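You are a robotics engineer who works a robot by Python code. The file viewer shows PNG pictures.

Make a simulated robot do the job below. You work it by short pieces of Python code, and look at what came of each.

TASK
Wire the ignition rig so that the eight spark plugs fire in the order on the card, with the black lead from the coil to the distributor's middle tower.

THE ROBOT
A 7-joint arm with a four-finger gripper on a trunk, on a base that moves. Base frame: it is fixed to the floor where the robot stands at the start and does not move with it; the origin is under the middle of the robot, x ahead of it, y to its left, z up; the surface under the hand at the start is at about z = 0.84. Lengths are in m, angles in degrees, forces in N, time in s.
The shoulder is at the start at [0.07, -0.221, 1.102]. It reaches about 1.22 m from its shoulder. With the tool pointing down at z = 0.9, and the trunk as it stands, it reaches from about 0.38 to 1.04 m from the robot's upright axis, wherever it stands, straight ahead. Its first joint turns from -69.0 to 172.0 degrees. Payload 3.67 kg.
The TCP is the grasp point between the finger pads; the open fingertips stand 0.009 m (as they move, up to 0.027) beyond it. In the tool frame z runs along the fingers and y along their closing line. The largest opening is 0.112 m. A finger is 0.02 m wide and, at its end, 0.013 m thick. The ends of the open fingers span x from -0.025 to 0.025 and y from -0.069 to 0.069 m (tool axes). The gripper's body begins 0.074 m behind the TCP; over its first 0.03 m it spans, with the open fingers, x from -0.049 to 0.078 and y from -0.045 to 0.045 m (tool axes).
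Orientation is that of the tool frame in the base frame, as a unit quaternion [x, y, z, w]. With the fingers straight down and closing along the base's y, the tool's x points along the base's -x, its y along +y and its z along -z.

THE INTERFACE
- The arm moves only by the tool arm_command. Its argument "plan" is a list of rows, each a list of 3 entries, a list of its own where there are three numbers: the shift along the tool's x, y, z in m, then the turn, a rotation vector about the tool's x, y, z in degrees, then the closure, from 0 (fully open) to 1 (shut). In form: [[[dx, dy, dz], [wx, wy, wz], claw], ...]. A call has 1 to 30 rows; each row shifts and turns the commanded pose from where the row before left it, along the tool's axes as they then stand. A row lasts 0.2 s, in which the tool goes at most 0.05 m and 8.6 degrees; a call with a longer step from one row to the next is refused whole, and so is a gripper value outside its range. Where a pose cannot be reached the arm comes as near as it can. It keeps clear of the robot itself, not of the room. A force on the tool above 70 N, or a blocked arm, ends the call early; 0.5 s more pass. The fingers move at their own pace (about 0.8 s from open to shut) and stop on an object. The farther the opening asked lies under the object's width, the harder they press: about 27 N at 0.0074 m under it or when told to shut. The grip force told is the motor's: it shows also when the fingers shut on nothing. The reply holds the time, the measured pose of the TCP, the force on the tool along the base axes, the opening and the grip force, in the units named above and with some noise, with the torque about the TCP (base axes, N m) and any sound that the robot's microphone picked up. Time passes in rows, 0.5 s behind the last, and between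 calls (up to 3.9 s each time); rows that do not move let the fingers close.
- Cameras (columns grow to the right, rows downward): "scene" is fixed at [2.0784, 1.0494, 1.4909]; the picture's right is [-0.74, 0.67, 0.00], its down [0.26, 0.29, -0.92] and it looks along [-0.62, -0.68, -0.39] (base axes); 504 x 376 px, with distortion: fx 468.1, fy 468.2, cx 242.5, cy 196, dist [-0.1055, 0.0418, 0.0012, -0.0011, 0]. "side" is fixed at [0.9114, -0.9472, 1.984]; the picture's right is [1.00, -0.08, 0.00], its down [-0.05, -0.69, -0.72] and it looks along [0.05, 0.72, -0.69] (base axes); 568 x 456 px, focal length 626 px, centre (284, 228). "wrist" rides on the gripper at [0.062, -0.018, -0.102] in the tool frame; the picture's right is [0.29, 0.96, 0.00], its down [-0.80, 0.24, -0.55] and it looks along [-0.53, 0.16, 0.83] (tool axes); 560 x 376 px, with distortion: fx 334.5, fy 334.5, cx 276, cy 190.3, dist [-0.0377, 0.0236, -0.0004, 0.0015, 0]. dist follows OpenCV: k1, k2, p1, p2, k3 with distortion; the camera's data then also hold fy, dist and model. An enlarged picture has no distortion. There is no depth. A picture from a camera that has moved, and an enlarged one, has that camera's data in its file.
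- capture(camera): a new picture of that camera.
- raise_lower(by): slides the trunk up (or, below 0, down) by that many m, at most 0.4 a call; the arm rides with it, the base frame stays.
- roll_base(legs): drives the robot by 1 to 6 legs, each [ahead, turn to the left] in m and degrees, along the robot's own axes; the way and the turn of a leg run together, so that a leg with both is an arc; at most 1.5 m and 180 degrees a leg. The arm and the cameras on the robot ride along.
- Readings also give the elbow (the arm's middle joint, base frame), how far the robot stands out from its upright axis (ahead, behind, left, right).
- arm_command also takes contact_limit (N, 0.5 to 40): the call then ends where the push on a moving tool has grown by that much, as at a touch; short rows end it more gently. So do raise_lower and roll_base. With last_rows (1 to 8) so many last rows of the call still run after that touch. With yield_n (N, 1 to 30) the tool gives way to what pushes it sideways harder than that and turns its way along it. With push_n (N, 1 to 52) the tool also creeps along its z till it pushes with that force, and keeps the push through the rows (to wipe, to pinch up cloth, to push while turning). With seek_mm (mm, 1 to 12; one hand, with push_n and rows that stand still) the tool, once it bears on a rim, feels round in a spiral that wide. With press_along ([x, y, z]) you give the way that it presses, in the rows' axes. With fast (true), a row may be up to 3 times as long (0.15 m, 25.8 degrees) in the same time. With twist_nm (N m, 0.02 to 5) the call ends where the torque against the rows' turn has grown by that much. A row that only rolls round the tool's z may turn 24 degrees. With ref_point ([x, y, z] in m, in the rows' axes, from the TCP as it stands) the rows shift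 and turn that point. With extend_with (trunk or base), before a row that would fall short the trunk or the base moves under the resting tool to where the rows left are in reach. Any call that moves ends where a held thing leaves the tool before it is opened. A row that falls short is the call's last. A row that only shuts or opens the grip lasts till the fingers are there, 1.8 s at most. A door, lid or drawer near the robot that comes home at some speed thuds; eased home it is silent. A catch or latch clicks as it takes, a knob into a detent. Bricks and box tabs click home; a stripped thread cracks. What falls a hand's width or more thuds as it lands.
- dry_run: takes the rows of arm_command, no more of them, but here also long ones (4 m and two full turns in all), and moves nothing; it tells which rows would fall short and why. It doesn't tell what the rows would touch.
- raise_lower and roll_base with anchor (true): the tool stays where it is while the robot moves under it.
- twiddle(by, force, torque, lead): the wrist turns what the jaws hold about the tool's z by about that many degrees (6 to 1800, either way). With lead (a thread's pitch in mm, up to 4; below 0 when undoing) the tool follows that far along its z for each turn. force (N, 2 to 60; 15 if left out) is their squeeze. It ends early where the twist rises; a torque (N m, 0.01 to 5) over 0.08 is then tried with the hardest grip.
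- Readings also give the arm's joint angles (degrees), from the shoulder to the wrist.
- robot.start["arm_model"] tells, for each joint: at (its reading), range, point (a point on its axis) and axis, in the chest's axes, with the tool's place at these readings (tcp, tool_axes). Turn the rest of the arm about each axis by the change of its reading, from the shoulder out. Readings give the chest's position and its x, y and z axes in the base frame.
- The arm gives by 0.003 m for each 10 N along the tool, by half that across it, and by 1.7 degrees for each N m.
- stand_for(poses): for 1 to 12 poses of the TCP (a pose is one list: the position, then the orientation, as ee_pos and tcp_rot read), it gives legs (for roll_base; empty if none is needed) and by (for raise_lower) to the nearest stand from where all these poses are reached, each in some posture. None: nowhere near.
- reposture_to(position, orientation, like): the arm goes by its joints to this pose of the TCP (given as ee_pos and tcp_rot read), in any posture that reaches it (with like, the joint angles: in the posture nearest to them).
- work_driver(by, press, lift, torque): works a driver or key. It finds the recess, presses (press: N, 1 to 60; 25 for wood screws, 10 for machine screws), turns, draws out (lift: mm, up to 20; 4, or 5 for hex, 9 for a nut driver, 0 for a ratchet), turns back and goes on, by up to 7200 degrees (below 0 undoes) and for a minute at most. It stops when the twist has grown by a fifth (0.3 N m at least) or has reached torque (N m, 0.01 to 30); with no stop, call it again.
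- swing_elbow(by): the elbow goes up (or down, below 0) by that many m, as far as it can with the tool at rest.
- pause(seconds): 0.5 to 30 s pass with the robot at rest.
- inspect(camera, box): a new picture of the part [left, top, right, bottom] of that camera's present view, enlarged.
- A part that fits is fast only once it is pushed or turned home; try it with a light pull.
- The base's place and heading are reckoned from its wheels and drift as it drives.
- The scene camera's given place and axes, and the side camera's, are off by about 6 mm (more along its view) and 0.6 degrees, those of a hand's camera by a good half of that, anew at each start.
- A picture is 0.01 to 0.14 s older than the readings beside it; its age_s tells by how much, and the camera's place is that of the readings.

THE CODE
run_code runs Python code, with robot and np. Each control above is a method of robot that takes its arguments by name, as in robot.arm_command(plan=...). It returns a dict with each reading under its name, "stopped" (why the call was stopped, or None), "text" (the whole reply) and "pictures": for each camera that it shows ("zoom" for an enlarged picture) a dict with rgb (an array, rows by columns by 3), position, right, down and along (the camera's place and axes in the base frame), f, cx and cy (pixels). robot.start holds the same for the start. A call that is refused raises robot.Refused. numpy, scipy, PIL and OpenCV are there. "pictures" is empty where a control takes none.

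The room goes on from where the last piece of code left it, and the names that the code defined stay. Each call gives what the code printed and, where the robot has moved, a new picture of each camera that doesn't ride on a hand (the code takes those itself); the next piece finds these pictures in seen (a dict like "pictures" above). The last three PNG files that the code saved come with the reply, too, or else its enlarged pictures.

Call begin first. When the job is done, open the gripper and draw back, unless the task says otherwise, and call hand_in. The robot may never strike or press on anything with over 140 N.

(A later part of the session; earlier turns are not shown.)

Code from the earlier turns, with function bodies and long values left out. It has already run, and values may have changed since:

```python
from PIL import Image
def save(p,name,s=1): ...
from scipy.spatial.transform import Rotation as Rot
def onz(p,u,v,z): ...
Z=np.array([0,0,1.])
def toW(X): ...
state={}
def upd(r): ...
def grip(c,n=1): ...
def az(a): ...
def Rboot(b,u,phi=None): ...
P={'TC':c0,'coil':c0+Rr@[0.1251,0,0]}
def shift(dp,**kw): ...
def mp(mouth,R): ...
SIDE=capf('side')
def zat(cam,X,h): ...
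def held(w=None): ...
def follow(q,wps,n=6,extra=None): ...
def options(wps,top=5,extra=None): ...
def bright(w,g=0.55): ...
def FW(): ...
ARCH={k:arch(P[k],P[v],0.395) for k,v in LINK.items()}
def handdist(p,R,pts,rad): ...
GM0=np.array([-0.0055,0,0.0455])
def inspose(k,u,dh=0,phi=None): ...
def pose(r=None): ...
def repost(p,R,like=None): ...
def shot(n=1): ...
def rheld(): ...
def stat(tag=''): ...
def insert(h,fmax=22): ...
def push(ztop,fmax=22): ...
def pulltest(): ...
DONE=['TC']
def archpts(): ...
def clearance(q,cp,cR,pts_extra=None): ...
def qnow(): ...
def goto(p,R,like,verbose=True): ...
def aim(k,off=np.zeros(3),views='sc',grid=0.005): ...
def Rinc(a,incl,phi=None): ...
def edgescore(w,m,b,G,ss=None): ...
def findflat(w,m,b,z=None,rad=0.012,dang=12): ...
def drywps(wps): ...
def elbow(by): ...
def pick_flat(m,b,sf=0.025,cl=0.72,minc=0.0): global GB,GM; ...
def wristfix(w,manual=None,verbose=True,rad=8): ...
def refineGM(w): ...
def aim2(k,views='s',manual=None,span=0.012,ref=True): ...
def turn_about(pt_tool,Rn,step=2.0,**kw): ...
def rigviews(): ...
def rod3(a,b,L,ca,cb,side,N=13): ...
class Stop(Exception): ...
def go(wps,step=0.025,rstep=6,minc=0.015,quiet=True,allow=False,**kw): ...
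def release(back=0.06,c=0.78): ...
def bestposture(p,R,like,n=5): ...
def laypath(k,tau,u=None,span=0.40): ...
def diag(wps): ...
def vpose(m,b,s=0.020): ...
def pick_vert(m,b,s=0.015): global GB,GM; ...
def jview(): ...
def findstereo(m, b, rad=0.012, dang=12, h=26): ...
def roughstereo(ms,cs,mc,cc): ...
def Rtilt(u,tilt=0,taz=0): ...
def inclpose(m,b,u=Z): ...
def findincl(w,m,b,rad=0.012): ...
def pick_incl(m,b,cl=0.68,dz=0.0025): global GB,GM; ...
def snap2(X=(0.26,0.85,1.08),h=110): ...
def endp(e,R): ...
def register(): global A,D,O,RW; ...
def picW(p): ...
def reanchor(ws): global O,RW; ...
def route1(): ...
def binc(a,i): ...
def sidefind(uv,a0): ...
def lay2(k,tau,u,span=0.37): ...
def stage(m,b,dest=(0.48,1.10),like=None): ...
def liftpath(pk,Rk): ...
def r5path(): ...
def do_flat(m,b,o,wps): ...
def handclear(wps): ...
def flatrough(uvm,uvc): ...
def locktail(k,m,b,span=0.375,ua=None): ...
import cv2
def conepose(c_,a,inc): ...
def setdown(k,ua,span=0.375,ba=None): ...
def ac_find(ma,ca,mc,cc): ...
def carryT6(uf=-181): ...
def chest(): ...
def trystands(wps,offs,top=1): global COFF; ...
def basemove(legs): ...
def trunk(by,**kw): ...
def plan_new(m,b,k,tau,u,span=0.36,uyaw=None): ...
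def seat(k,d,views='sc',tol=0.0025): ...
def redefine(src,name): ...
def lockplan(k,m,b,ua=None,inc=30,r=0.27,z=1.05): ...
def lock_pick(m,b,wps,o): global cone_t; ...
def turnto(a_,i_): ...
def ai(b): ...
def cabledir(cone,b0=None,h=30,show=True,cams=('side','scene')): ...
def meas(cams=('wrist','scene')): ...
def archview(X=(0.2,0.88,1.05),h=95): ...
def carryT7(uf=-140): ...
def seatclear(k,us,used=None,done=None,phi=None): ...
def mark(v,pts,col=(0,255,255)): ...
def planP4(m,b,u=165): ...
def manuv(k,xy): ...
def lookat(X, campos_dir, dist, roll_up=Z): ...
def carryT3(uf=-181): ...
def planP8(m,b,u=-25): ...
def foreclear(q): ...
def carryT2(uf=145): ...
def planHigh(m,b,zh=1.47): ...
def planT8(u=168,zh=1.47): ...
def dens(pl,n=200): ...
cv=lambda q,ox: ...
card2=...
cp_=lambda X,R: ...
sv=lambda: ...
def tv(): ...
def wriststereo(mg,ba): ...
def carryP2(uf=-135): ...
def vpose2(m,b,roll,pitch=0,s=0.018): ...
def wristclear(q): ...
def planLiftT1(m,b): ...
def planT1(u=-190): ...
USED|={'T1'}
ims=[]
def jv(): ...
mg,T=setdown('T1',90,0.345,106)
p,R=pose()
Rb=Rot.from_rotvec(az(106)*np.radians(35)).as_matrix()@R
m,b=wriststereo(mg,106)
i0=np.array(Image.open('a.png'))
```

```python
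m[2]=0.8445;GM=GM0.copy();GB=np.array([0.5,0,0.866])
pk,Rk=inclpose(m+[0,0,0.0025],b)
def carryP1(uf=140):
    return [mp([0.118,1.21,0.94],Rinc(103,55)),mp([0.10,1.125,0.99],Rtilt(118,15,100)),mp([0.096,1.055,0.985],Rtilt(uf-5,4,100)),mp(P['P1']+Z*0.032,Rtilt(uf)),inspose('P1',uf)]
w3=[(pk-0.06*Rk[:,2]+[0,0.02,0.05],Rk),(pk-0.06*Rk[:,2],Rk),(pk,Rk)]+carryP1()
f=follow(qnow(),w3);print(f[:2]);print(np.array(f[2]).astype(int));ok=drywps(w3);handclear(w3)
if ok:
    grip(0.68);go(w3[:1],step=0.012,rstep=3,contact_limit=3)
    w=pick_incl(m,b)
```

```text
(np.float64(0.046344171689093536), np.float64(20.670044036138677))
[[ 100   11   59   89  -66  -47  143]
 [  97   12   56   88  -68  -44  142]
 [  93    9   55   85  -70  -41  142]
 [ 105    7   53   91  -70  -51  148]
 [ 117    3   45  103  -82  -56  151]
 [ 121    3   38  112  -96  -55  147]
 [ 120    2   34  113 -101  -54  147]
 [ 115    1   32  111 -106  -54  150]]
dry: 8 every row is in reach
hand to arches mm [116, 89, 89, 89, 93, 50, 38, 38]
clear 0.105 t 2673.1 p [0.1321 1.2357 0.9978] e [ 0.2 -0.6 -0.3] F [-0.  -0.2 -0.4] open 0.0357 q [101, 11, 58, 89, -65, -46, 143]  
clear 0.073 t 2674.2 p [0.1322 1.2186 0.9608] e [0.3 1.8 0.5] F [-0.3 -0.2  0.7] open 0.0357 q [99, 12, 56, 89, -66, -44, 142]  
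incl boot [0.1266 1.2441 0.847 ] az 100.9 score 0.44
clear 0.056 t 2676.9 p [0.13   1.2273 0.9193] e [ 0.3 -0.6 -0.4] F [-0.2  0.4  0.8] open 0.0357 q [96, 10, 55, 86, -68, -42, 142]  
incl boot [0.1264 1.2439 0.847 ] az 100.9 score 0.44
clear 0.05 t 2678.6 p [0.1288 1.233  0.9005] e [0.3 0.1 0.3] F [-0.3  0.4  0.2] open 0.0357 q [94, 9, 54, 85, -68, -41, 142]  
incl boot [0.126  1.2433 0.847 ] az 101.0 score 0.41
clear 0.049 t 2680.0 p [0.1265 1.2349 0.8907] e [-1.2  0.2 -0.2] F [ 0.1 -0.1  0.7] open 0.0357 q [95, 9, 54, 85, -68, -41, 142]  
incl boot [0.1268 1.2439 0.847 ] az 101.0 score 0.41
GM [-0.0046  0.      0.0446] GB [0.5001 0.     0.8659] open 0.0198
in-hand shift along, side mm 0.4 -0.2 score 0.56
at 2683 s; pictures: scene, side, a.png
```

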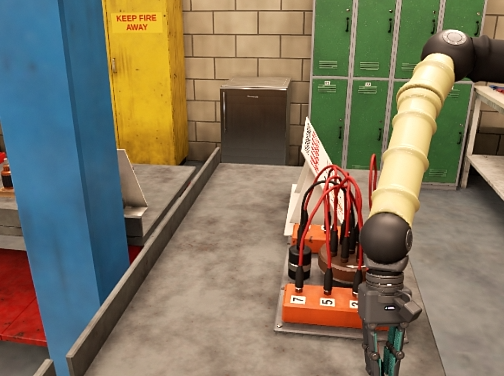

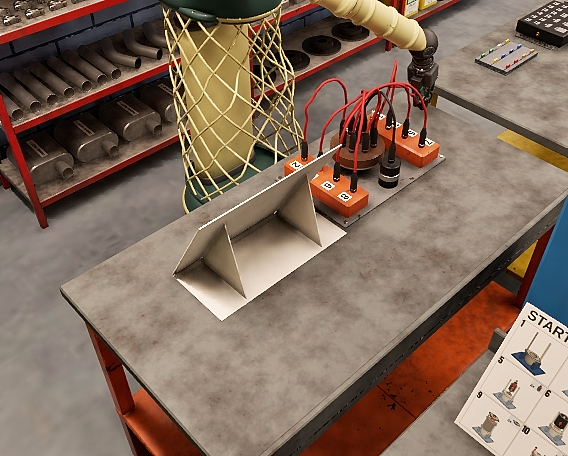

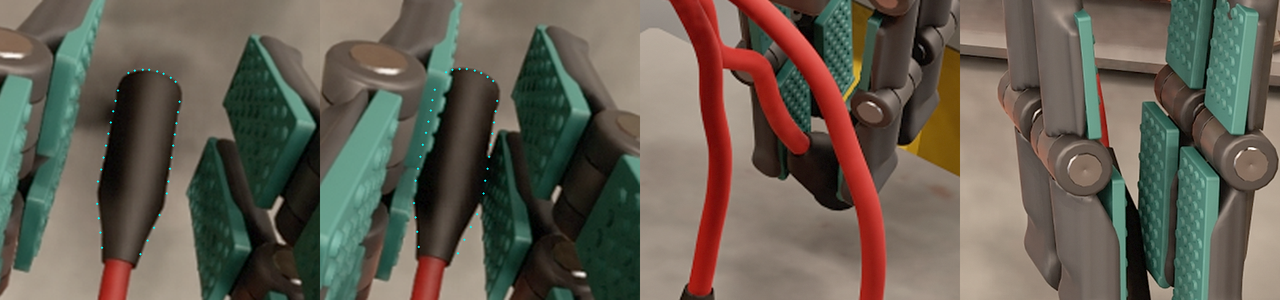

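```python
upd(robot.pause(seconds=0.5));print(state['r']['opening'],state['r']['grip_force'])
cw=carryP1()
go(cw[:4],step=0.008,rstep=3,contact_limit=3);print(state['r']['opening'],state['r']['grip_force'])
save(snap2((0.12,0.98,1.04),100),'b.png')
d=aim2('P1','sc',span=0.008);print(d)
```

```text
0.0198 26.7
clear 0.156 t 2696.5 p [0.079  1.0417 1.0021] e [-0.1  0.   0.5] F [-0.3 -0.  -0.2] open 0.0198 q [122, 1, 33, 114, -100, -52, 146]  
0.0198 26.5
wrist fix mm [ 2.4 -0.3  2.1] {'P1': [0.0, 0.0]}
in-hand shift along, side mm 0.4 -0.4 score 0.88
wrist-only mm [ 2.1 -0.5 33.8] | joint [ 3.7 -1.4 31.3] adj [ 3.  0. -1.] score 0.88
[ 0.0037 -0.0014  0.0313]
at 2697 s; pictures: scene, side, b.png, a.png
```

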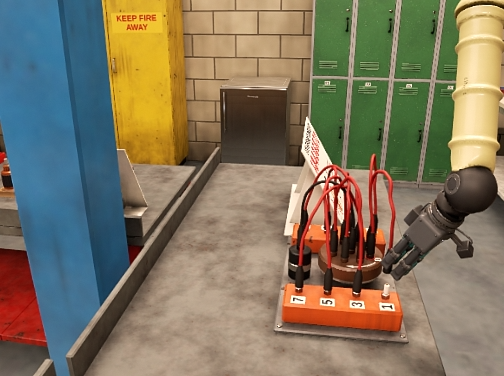

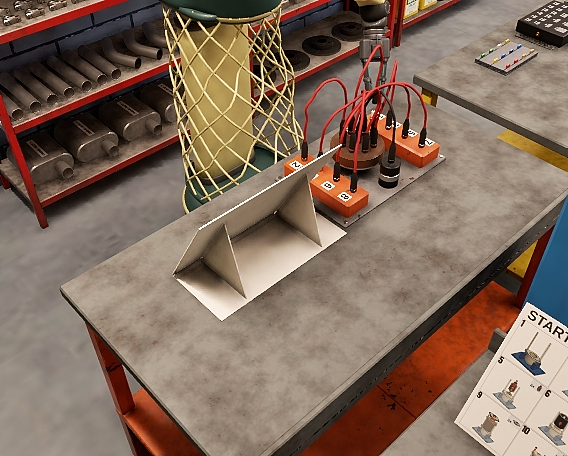

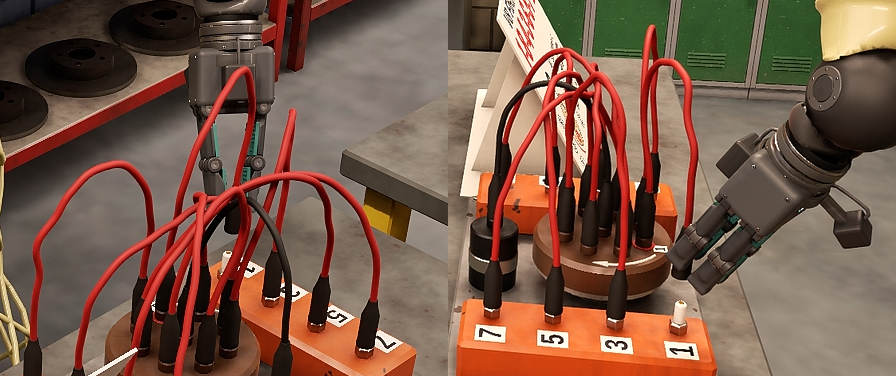

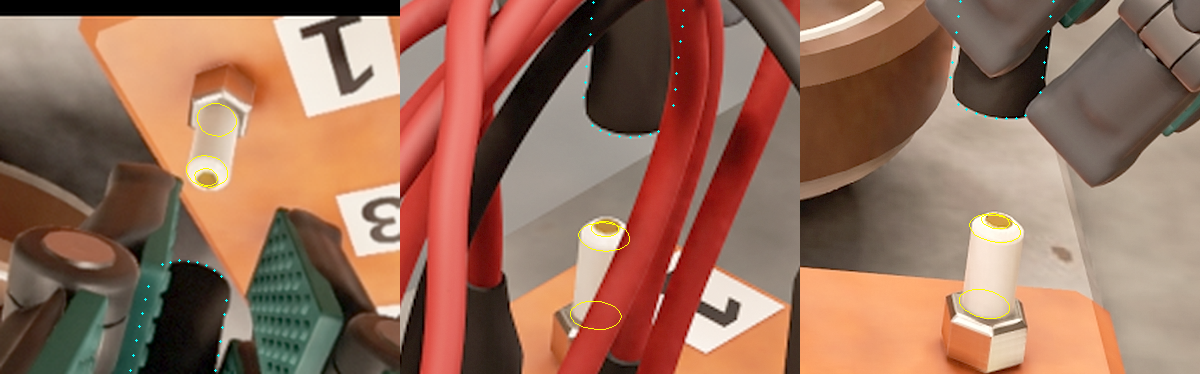

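```python
r=shift([-d[0],-d[1],0],step=0.003,contact_limit=3,quiet=True)
r=shift([0,0,0.009-d[2]],step=0.004,contact_limit=3,quiet=True);print(r['stopped'],FW())
d=aim2('P1','sc',span=0.006);print(d)
if np.linalg.norm(d[:2])<0.002 and not r['stopped']:
    shift([-d[0]*0.7,-d[1]*0.7,0],quiet=True)
    ok=insert(d[2])
    if ok: print('holds',pulltest())
    save(snap2(P['P1']+[0,0,0.02],40),'b.png')
```

```text
None [ 0.6139  1.5598 -0.5   ]
no tips
in-hand shift along, side mm 0.2 -0.4 score 0.92
wrist-only mm [-1.3  1.  11.6] | joint [-0.3  0.5  9. ] adj [ 2.5  0.  -1.5] score 0.86
[-0.0003  0.0005  0.009 ]
entry mouth [0.097  1.0258 0.9298] F [0.5 0.9 0.1] open 0.0198  
heard snap
5:-0,0,-0 7:-1,0,0 8:-2,1,2 10:-1,0,3 12:-1,1,4 14:-3,0,2 15:-2,-0,3 15:-4,-1,7 17:-2,1,10 18:-3,1,12 20:-4,1,10 21:-3,2,10 SNAP
pull [(0.0, 2.5), (-0.0, 0.6), (0.0, -4.4)]
holds True
at 2712 s; pictures: scene, side, a.png, b.png
```

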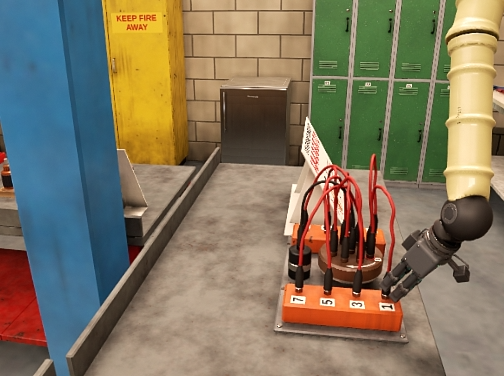

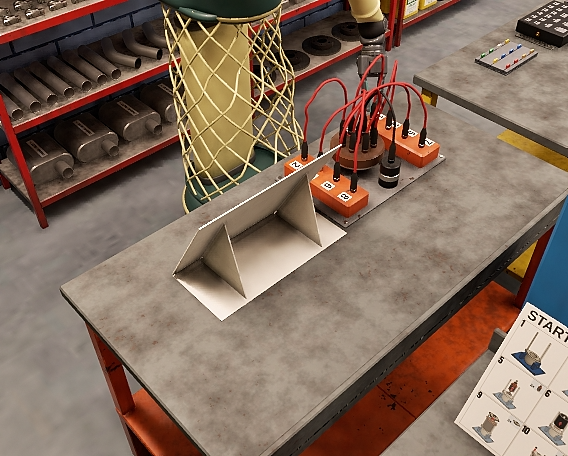

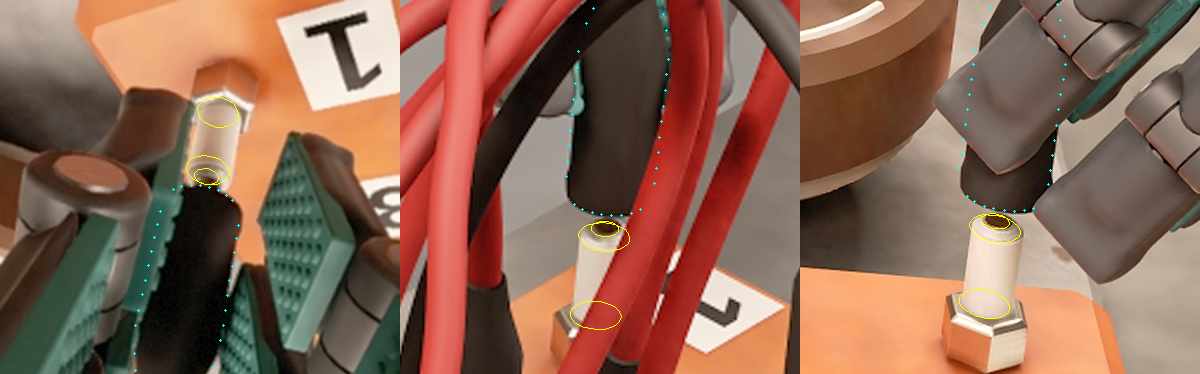

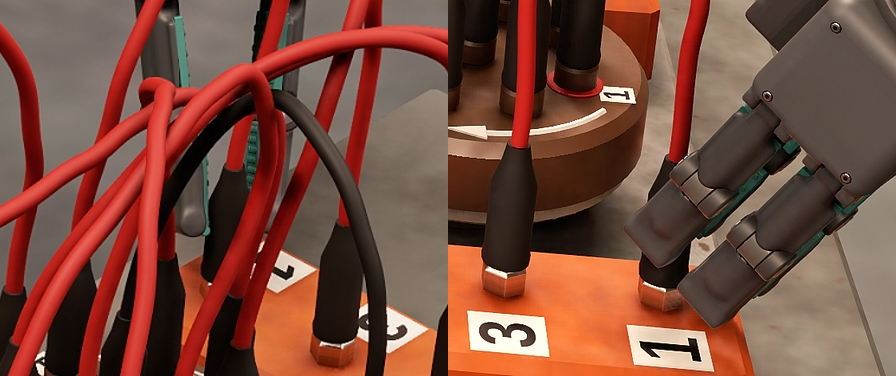

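```python
release(0.075,0.76);USED|={'P1'};DONE.append('T1')
p,R=pose();wp=[(p+[-0.03,0.03,0.06],R),(p+[-0.05,0.03,0.30],R)]
handclear(wp);assert drywps(wp);go(wp,step=0.012,contact_limit=3)
grip(0.0,2)
def camlook(cpos,X,up=Z):
    # tool pose that puts the wrist camera at cpos looking at X with the fingers at the bottom of the picture
    w=shot();Rc=np.c_[w['right'],w['down'],w['along']];Rtc=w['tR'].T@Rc;tc=w['tR'].T@(w['position']-w['tp'])
    z_=np.array(X,float)-cpos;z_/=np.linalg.norm(z_);x_=np.cross(z_,up);x_/=np.linalg.norm(x_);y_=np.cross(z_,x_)
    Rw=np.c_[x_,y_,z_]@Rot.from_rotvec([np.radians(-17),0,0]).as_matrix();R=Rw@Rtc.T;return np.array(cpos)-R@tc,R
pc=camlook(np.array([-0.17,0.43,1.22]),[0.22,0.43,0.975]);print(pc[0],pc[1][:,2]);op=options([pc,pc],3)
```

```text
open mouth [0.0967 1.0254 0.9131] F [0.1 0.3 0. ] open 0.0262  
back mouth [0.0686 1.0488 0.9769] F [-0.2  0.3 -0.1] open 0.0262  
hand to arches mm [23, 61]
dry: 3 every row is in reach
clear 0.409 t 2729.9 p [-0.0033  1.0962  1.313 ] e [-0.6 -0.3 -0.5] F [-0.9 -0.6 -0.9] open 0.0262 q [146, 10, 53, 120, -72, -69, 127]  
[-0.0856  0.4304  1.131 ] [ 0.9642  0.0051 -0.265 ]
0.295 17 [105. 122.  61. 127.  27.  10.  65.] -> [105. 122.  61. 127.  27.  10.  65.]
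0.295 17 [112. 124.  57. 127.  44.  13.  46.] -> [112. 124.  57. 127.  44.  13.  46.]
0.295 17 [116. 125.  56. 127.  51.  15.  37.] -> [116. 125.  56. 127.  51.  15.  37.]
at 2732 s; pictures: scene, side
```

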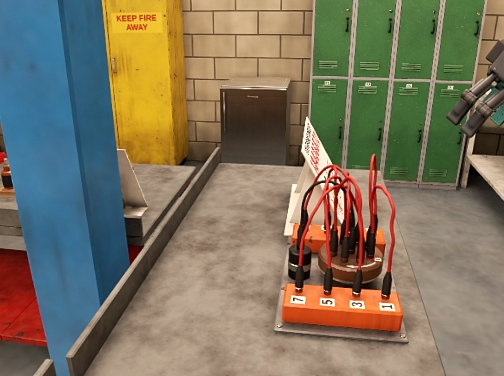

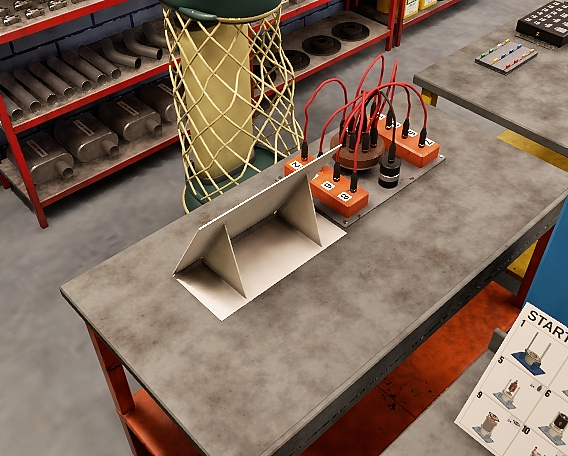

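```python
pc=camlook(np.array([-0.05,0.45,1.33]),[0.22,0.43,0.975]);print(pc[0],pc[1][:,2],handdist(*pc,card2,0));op=options([pc,pc],3)
p,R=pose();go([(p+[0.0,-0.05,0.06],R)])
goto(*pc,op[0][2])
w=shot();save(cv2.resize(w['rgb'],None,fx=1.8,fy=1.8,interpolation=cv2.INTER_CUBIC),'a.png')
```

```text
[-0.0023  0.4469  1.217 ] [ 0.8082 -0.0548 -0.5864] 0.2854707104213776
0.263 20 [104. 106.  79. 124.  63.  44.  48.] -> [104. 106.  79. 124.  63.  44.  48.]
0.263 20 [114. 107.  71. 124.  63.  48.  46.] -> [114. 107.  71. 124.  63.  48.  46.]
0.263 20 [ 126.  109.   62.  124. -117.  -51. -136.] -> [ 126.  109.   62.  124. -117.  -51. -136.]
clear 0.441 t 2733.3 p [-0.0036  1.0444  1.373 ] e [-0.7 -1.7 -0.4] F [ 0.1 -0.2  1.2] open 0.1114 q [150, 17, 52, 121, -70, -72, 121]  
joint path clearance 0.228 zmin 1.217 q [103. 106.  78. 124.  62.  44.  49.]
t 2740.6 p [-0.0025  0.4466  1.217 ] e [-0.2 -0.3 -0. ] F [ 0.1 -0.7 -0.8] open 0.1114 q [108, 107, 75, 124, 61, 44, 48]
at 2741 s; pictures: scene, side, a.png
```

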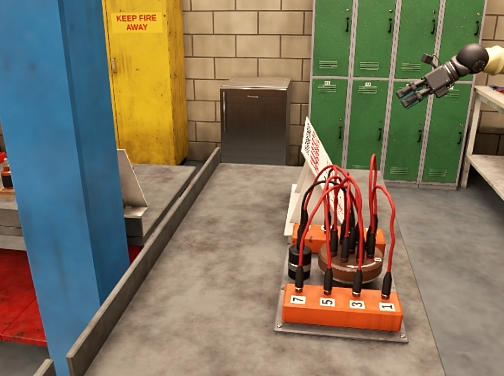

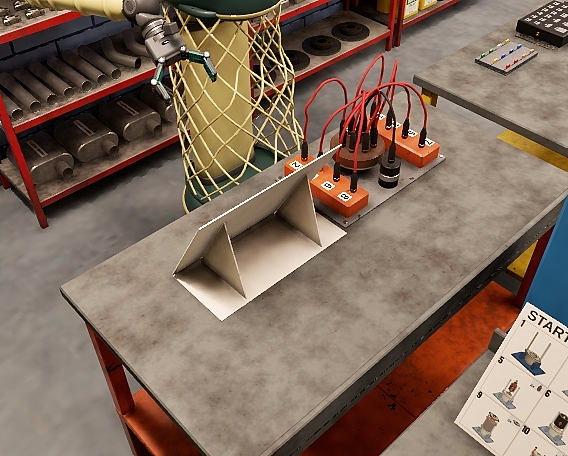

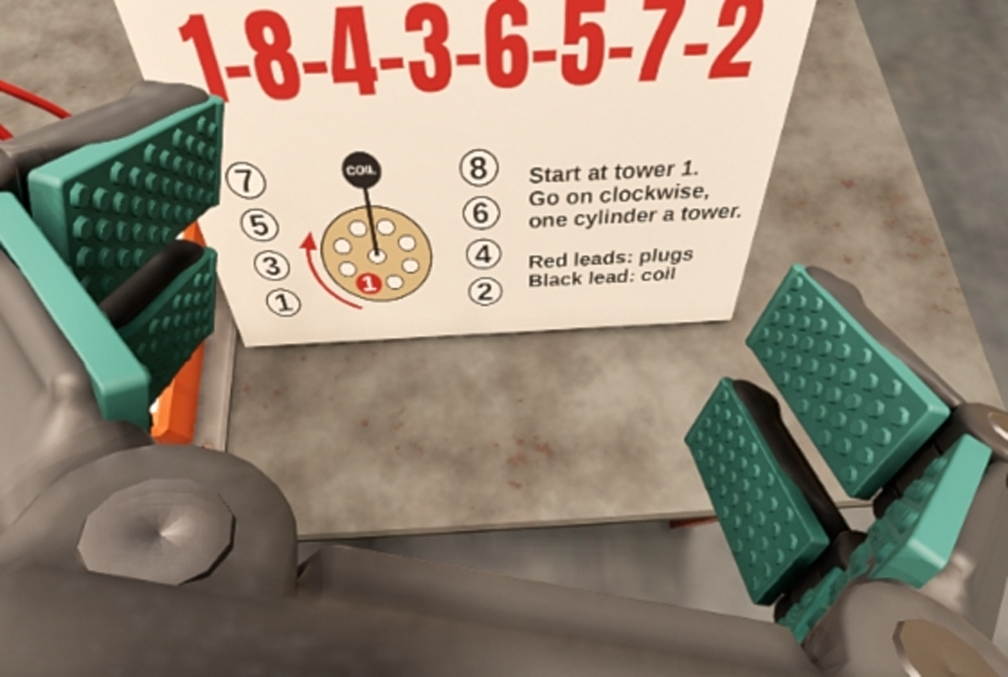

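```python
ims=[]
for cpos,X in (([-0.10,0.72,1.22],[0.17,0.84,0.96]),([-0.10,1.02,1.24],[0.17,0.90,0.96])):
    pc=camlook(np.array(cpos),X);ob=np.vstack([ARCH[k] for k in DONE]);print(pc[0].round(3),round(float(handdist(*pc,ob,0.04)),3))
    f=follow(qnow(),[pc]);print(None if f is None else (f[:2],f[2]))
    cl=handclear([pc])
    if f is not None and cl[0]>70 and drywps([pc]):
        go([pc],step=0.02,rstep=4,contact_limit=4);w=shot();ims.append(cv2.resize(bright(w,0.8)['rgb'],None,fx=1.5,fy=1.5,interpolation=cv2.INTER_CUBIC))
if ims: save(np.hstack(ims),'a.png')
```

```text
[-0.037  0.748  1.119] 0.052
None
hand to arches mm [88]
[-0.04   0.994  1.136] 0.065
None
hand to arches mm [94]
at 2742 s; pictures: scene, side
```

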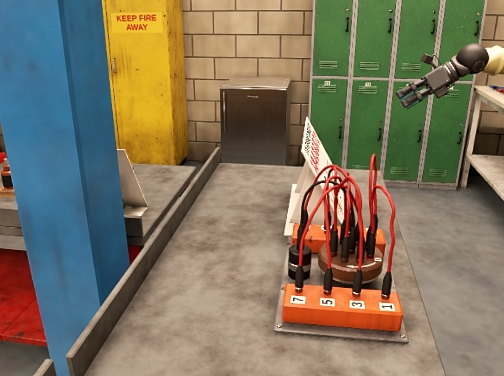

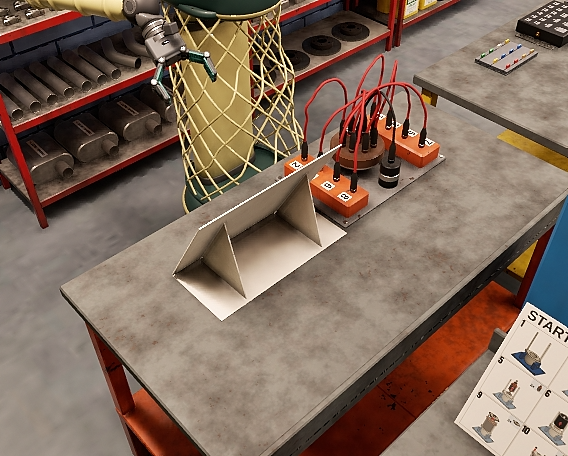

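```python
ims=[]
for X,h in (((0.166,0.8765,0.965),32),((0.19,1.023,0.94),45),((0.19,0.729,0.94),45)):
    a=zat('side',X,h);c=zat('scene',X,h*1.35);ims.append(np.hstack([bright(a,0.65)['rgb'][40:416],bright(c,0.65)['rgb']]))
save(np.vstack(ims),'a.png')
pc=camlook(np.array([-0.13,0.55,1.17]),[0.16,0.83,0.96]);f=follow(qnow(),[pc]);cl=handclear([pc]);print(pc[0],None if f is None else f[:2])
if f is not None and cl[0]>70 and drywps([pc]):
    go([pc],step=0.02,rstep=4,contact_limit=4);w=shot();save(cv2.resize(bright(w,0.75)['rgb'],None,fx=2,fy=2,interpolation=cv2.INTER_CUBIC),'b.png')
```

```text
hand to arches mm [156]
[-0.0646  0.6137  1.088 ] (np.float64(0.24580613014270586), np.float64(17.898719144234988))
dry: 2 every row is in reach
clear 0.233 t 2751.9 p [-0.0645  0.6148  1.089 ] e [0.1 0.9 0.8] F [-0.4  0.3  0.1] open 0.1114 q [137, 123, 33, 121, 134, 36, -58]
at 2752 s; pictures: scene, side, a.png, b.png
```

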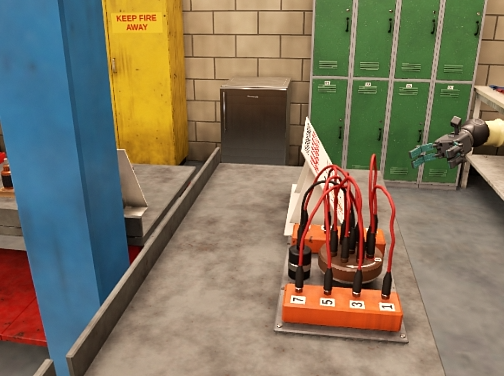

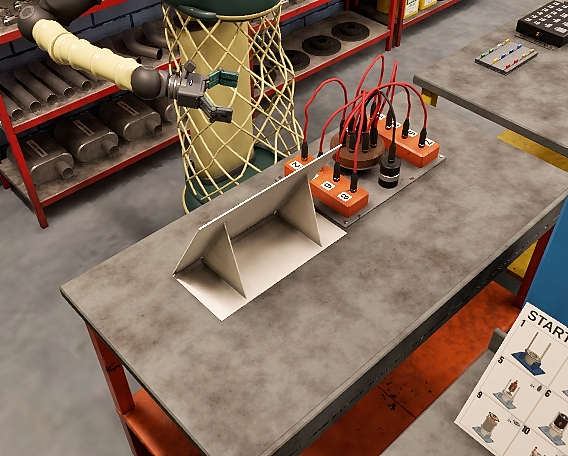

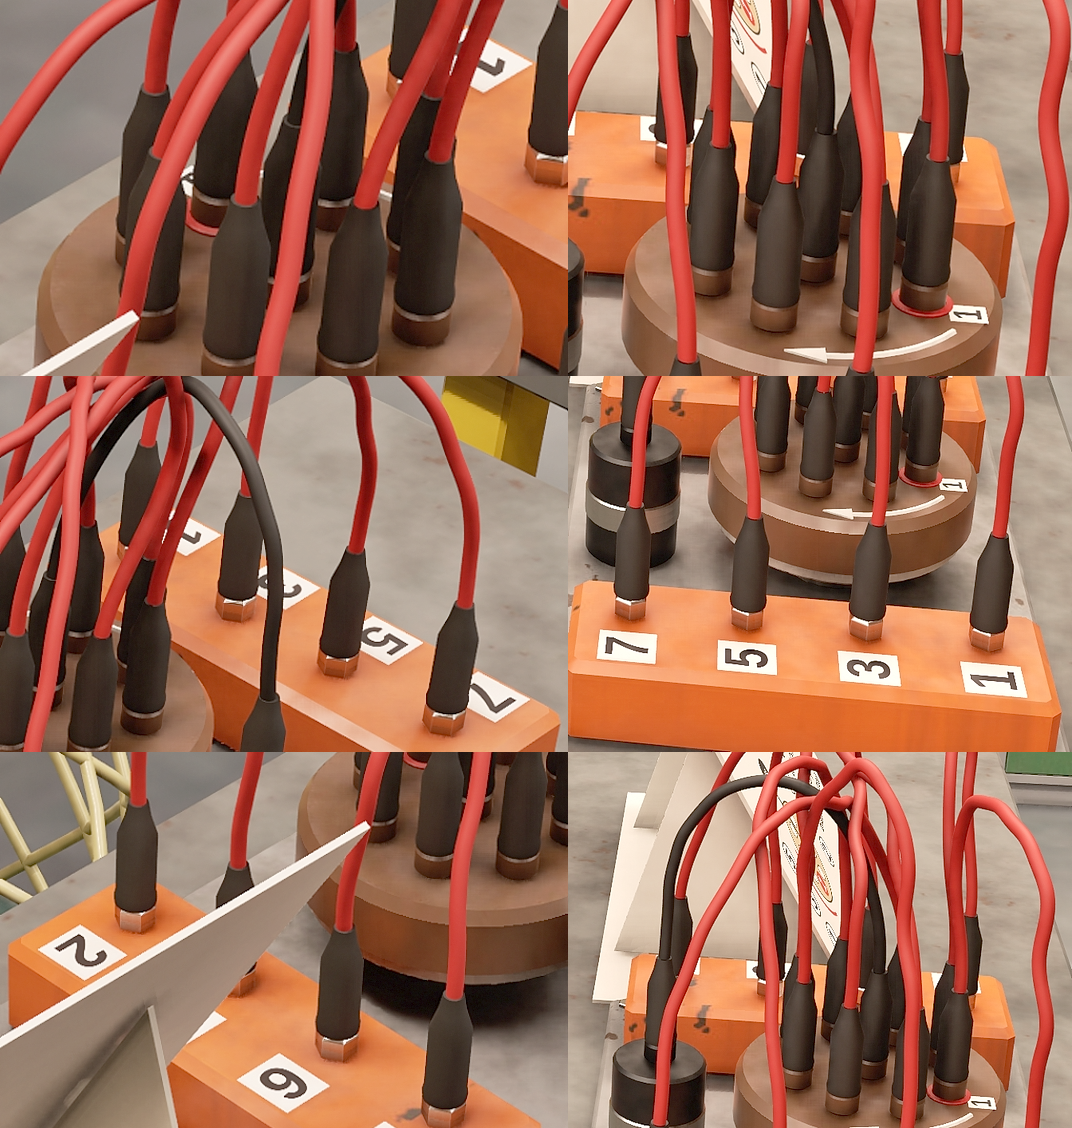

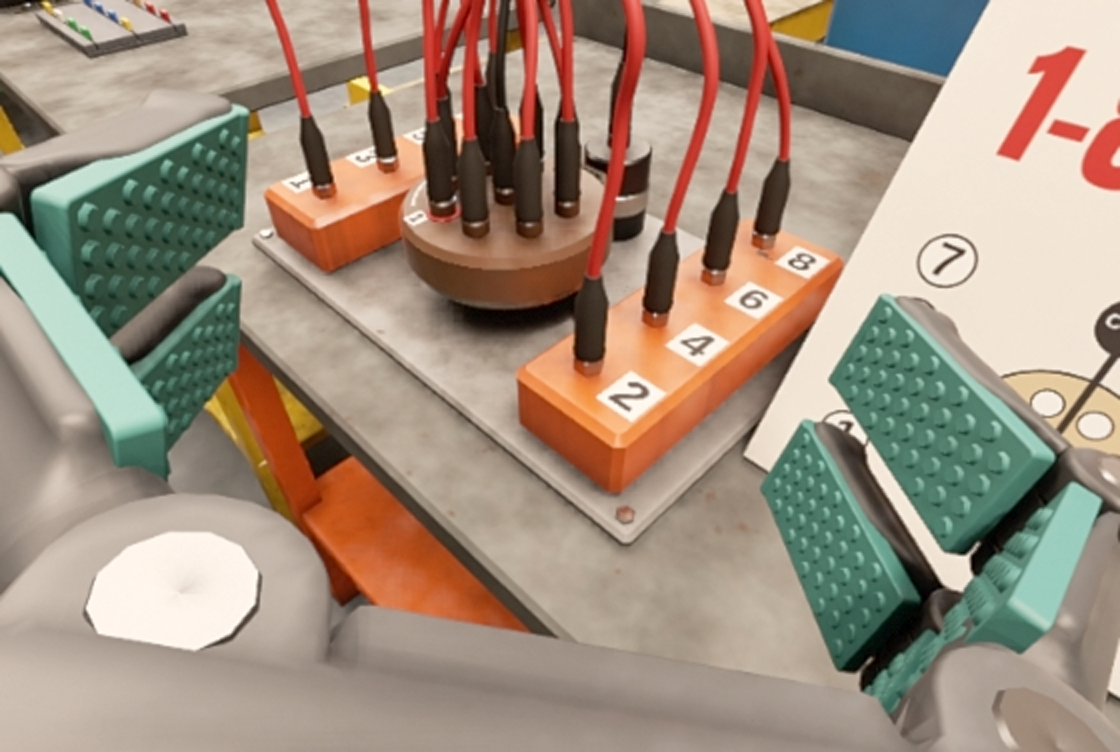

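```python
print('elbow',toW(state['r']['elbow']).round(2))
pc=(np.array([-0.06,0.55,1.33]),Rboot(-Z,az(200),25));cl=handclear([pc]);f=follow(qnow(),[pc]);print(None if f is None else (f[:2],f[2]))
if f is None or not drywps([pc]): pc=(pose()[0]+[0,-0.05,0.2],pose()[1]);assert drywps([pc])
go([pc],step=0.02,rstep=4,contact_limit=4)
r=upd(robot.pause(seconds=8));print(r.get('heard'),r['opening'])
a=zat('side',P['coil'],30);c=zat('scene',P['coil'],40)
top=np.hstack([bright(a,0.65)['rgb'][40:416],bright(c,0.65)['rgb']])
a=zat('side',(0.2,0.87,1.02),95);c=zat('scene',(0.2,0.87,1.02),120)
save(np.vstack([top,np.hstack([a['rgb'][40:416],c['rgb']])]),'a.png')
s0=robot.start['pictures']['side']['rgb'];s1=robot.capture(camera='side')['pictures']['side']['rgb']
save(np.hstack([s0,s1]),'b.png')
```

```text
elbow [-0.7   0.41  1.14]
hand to arches mm [156]
None
dry: 2 every row is in reach
clear 0.298 t 2761.1 p [-0.0645  0.5643  1.2872] e [ 0.1  0.2 -0.8] F [ 0.2 -0.9 -0.2] open 0.1114 q [131, 117, 60, 122, 135, 44, -38]  
None 0.1114
at 2769 s; pictures: scene, side, a.png, b.png
```

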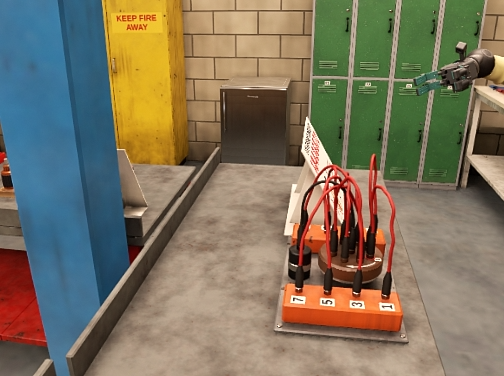

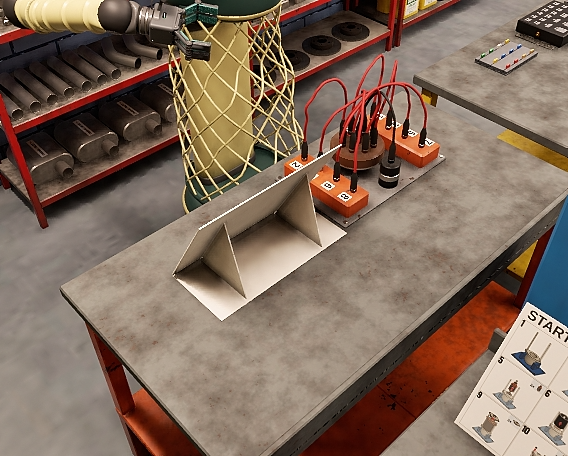

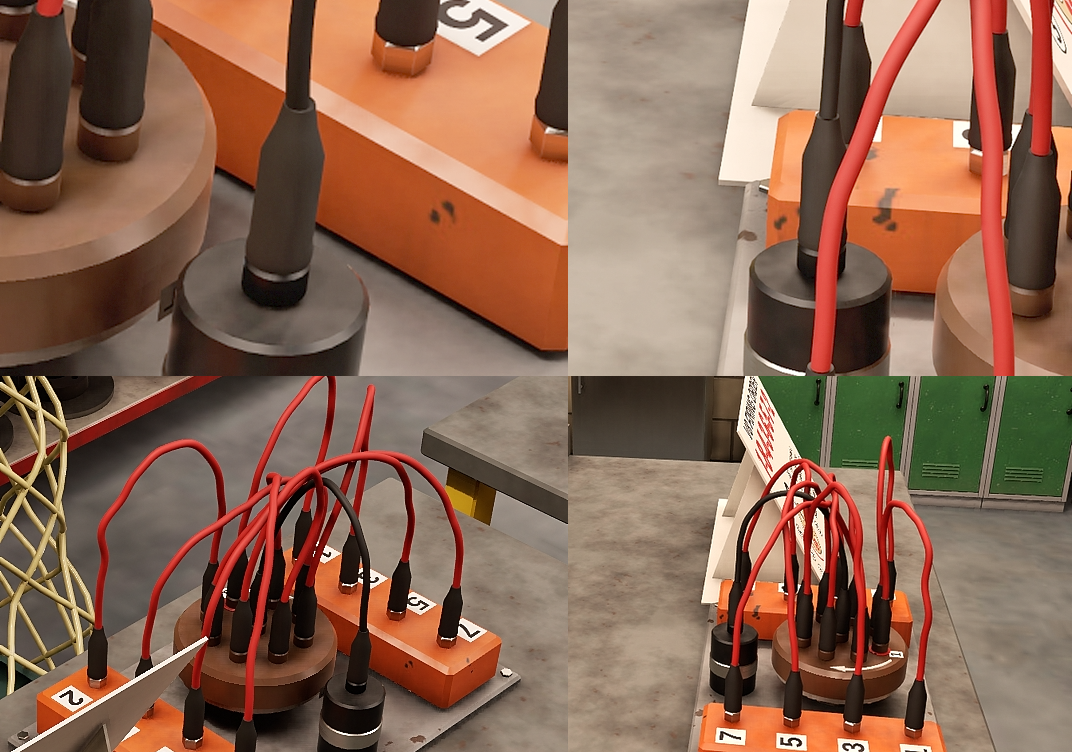

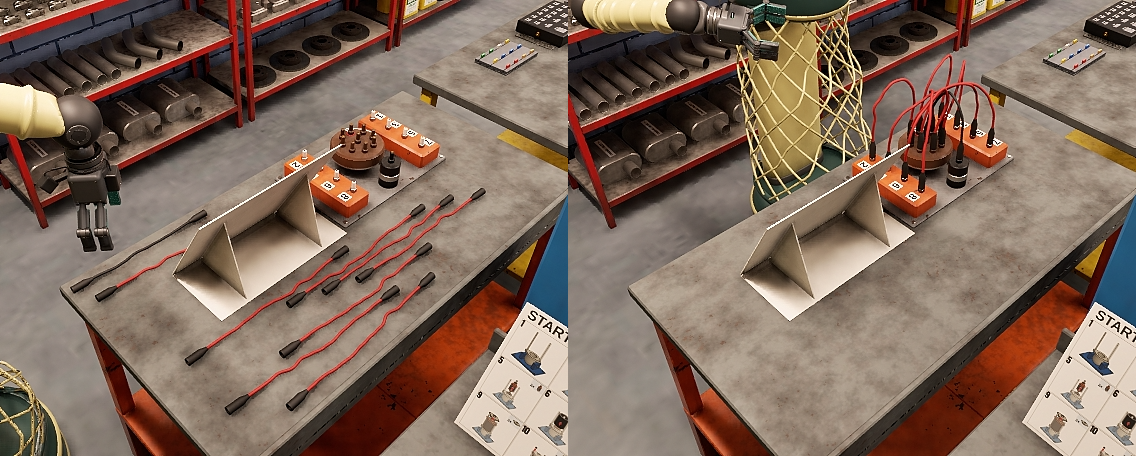

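Request:
hand_in()

```text
Handed in.
```

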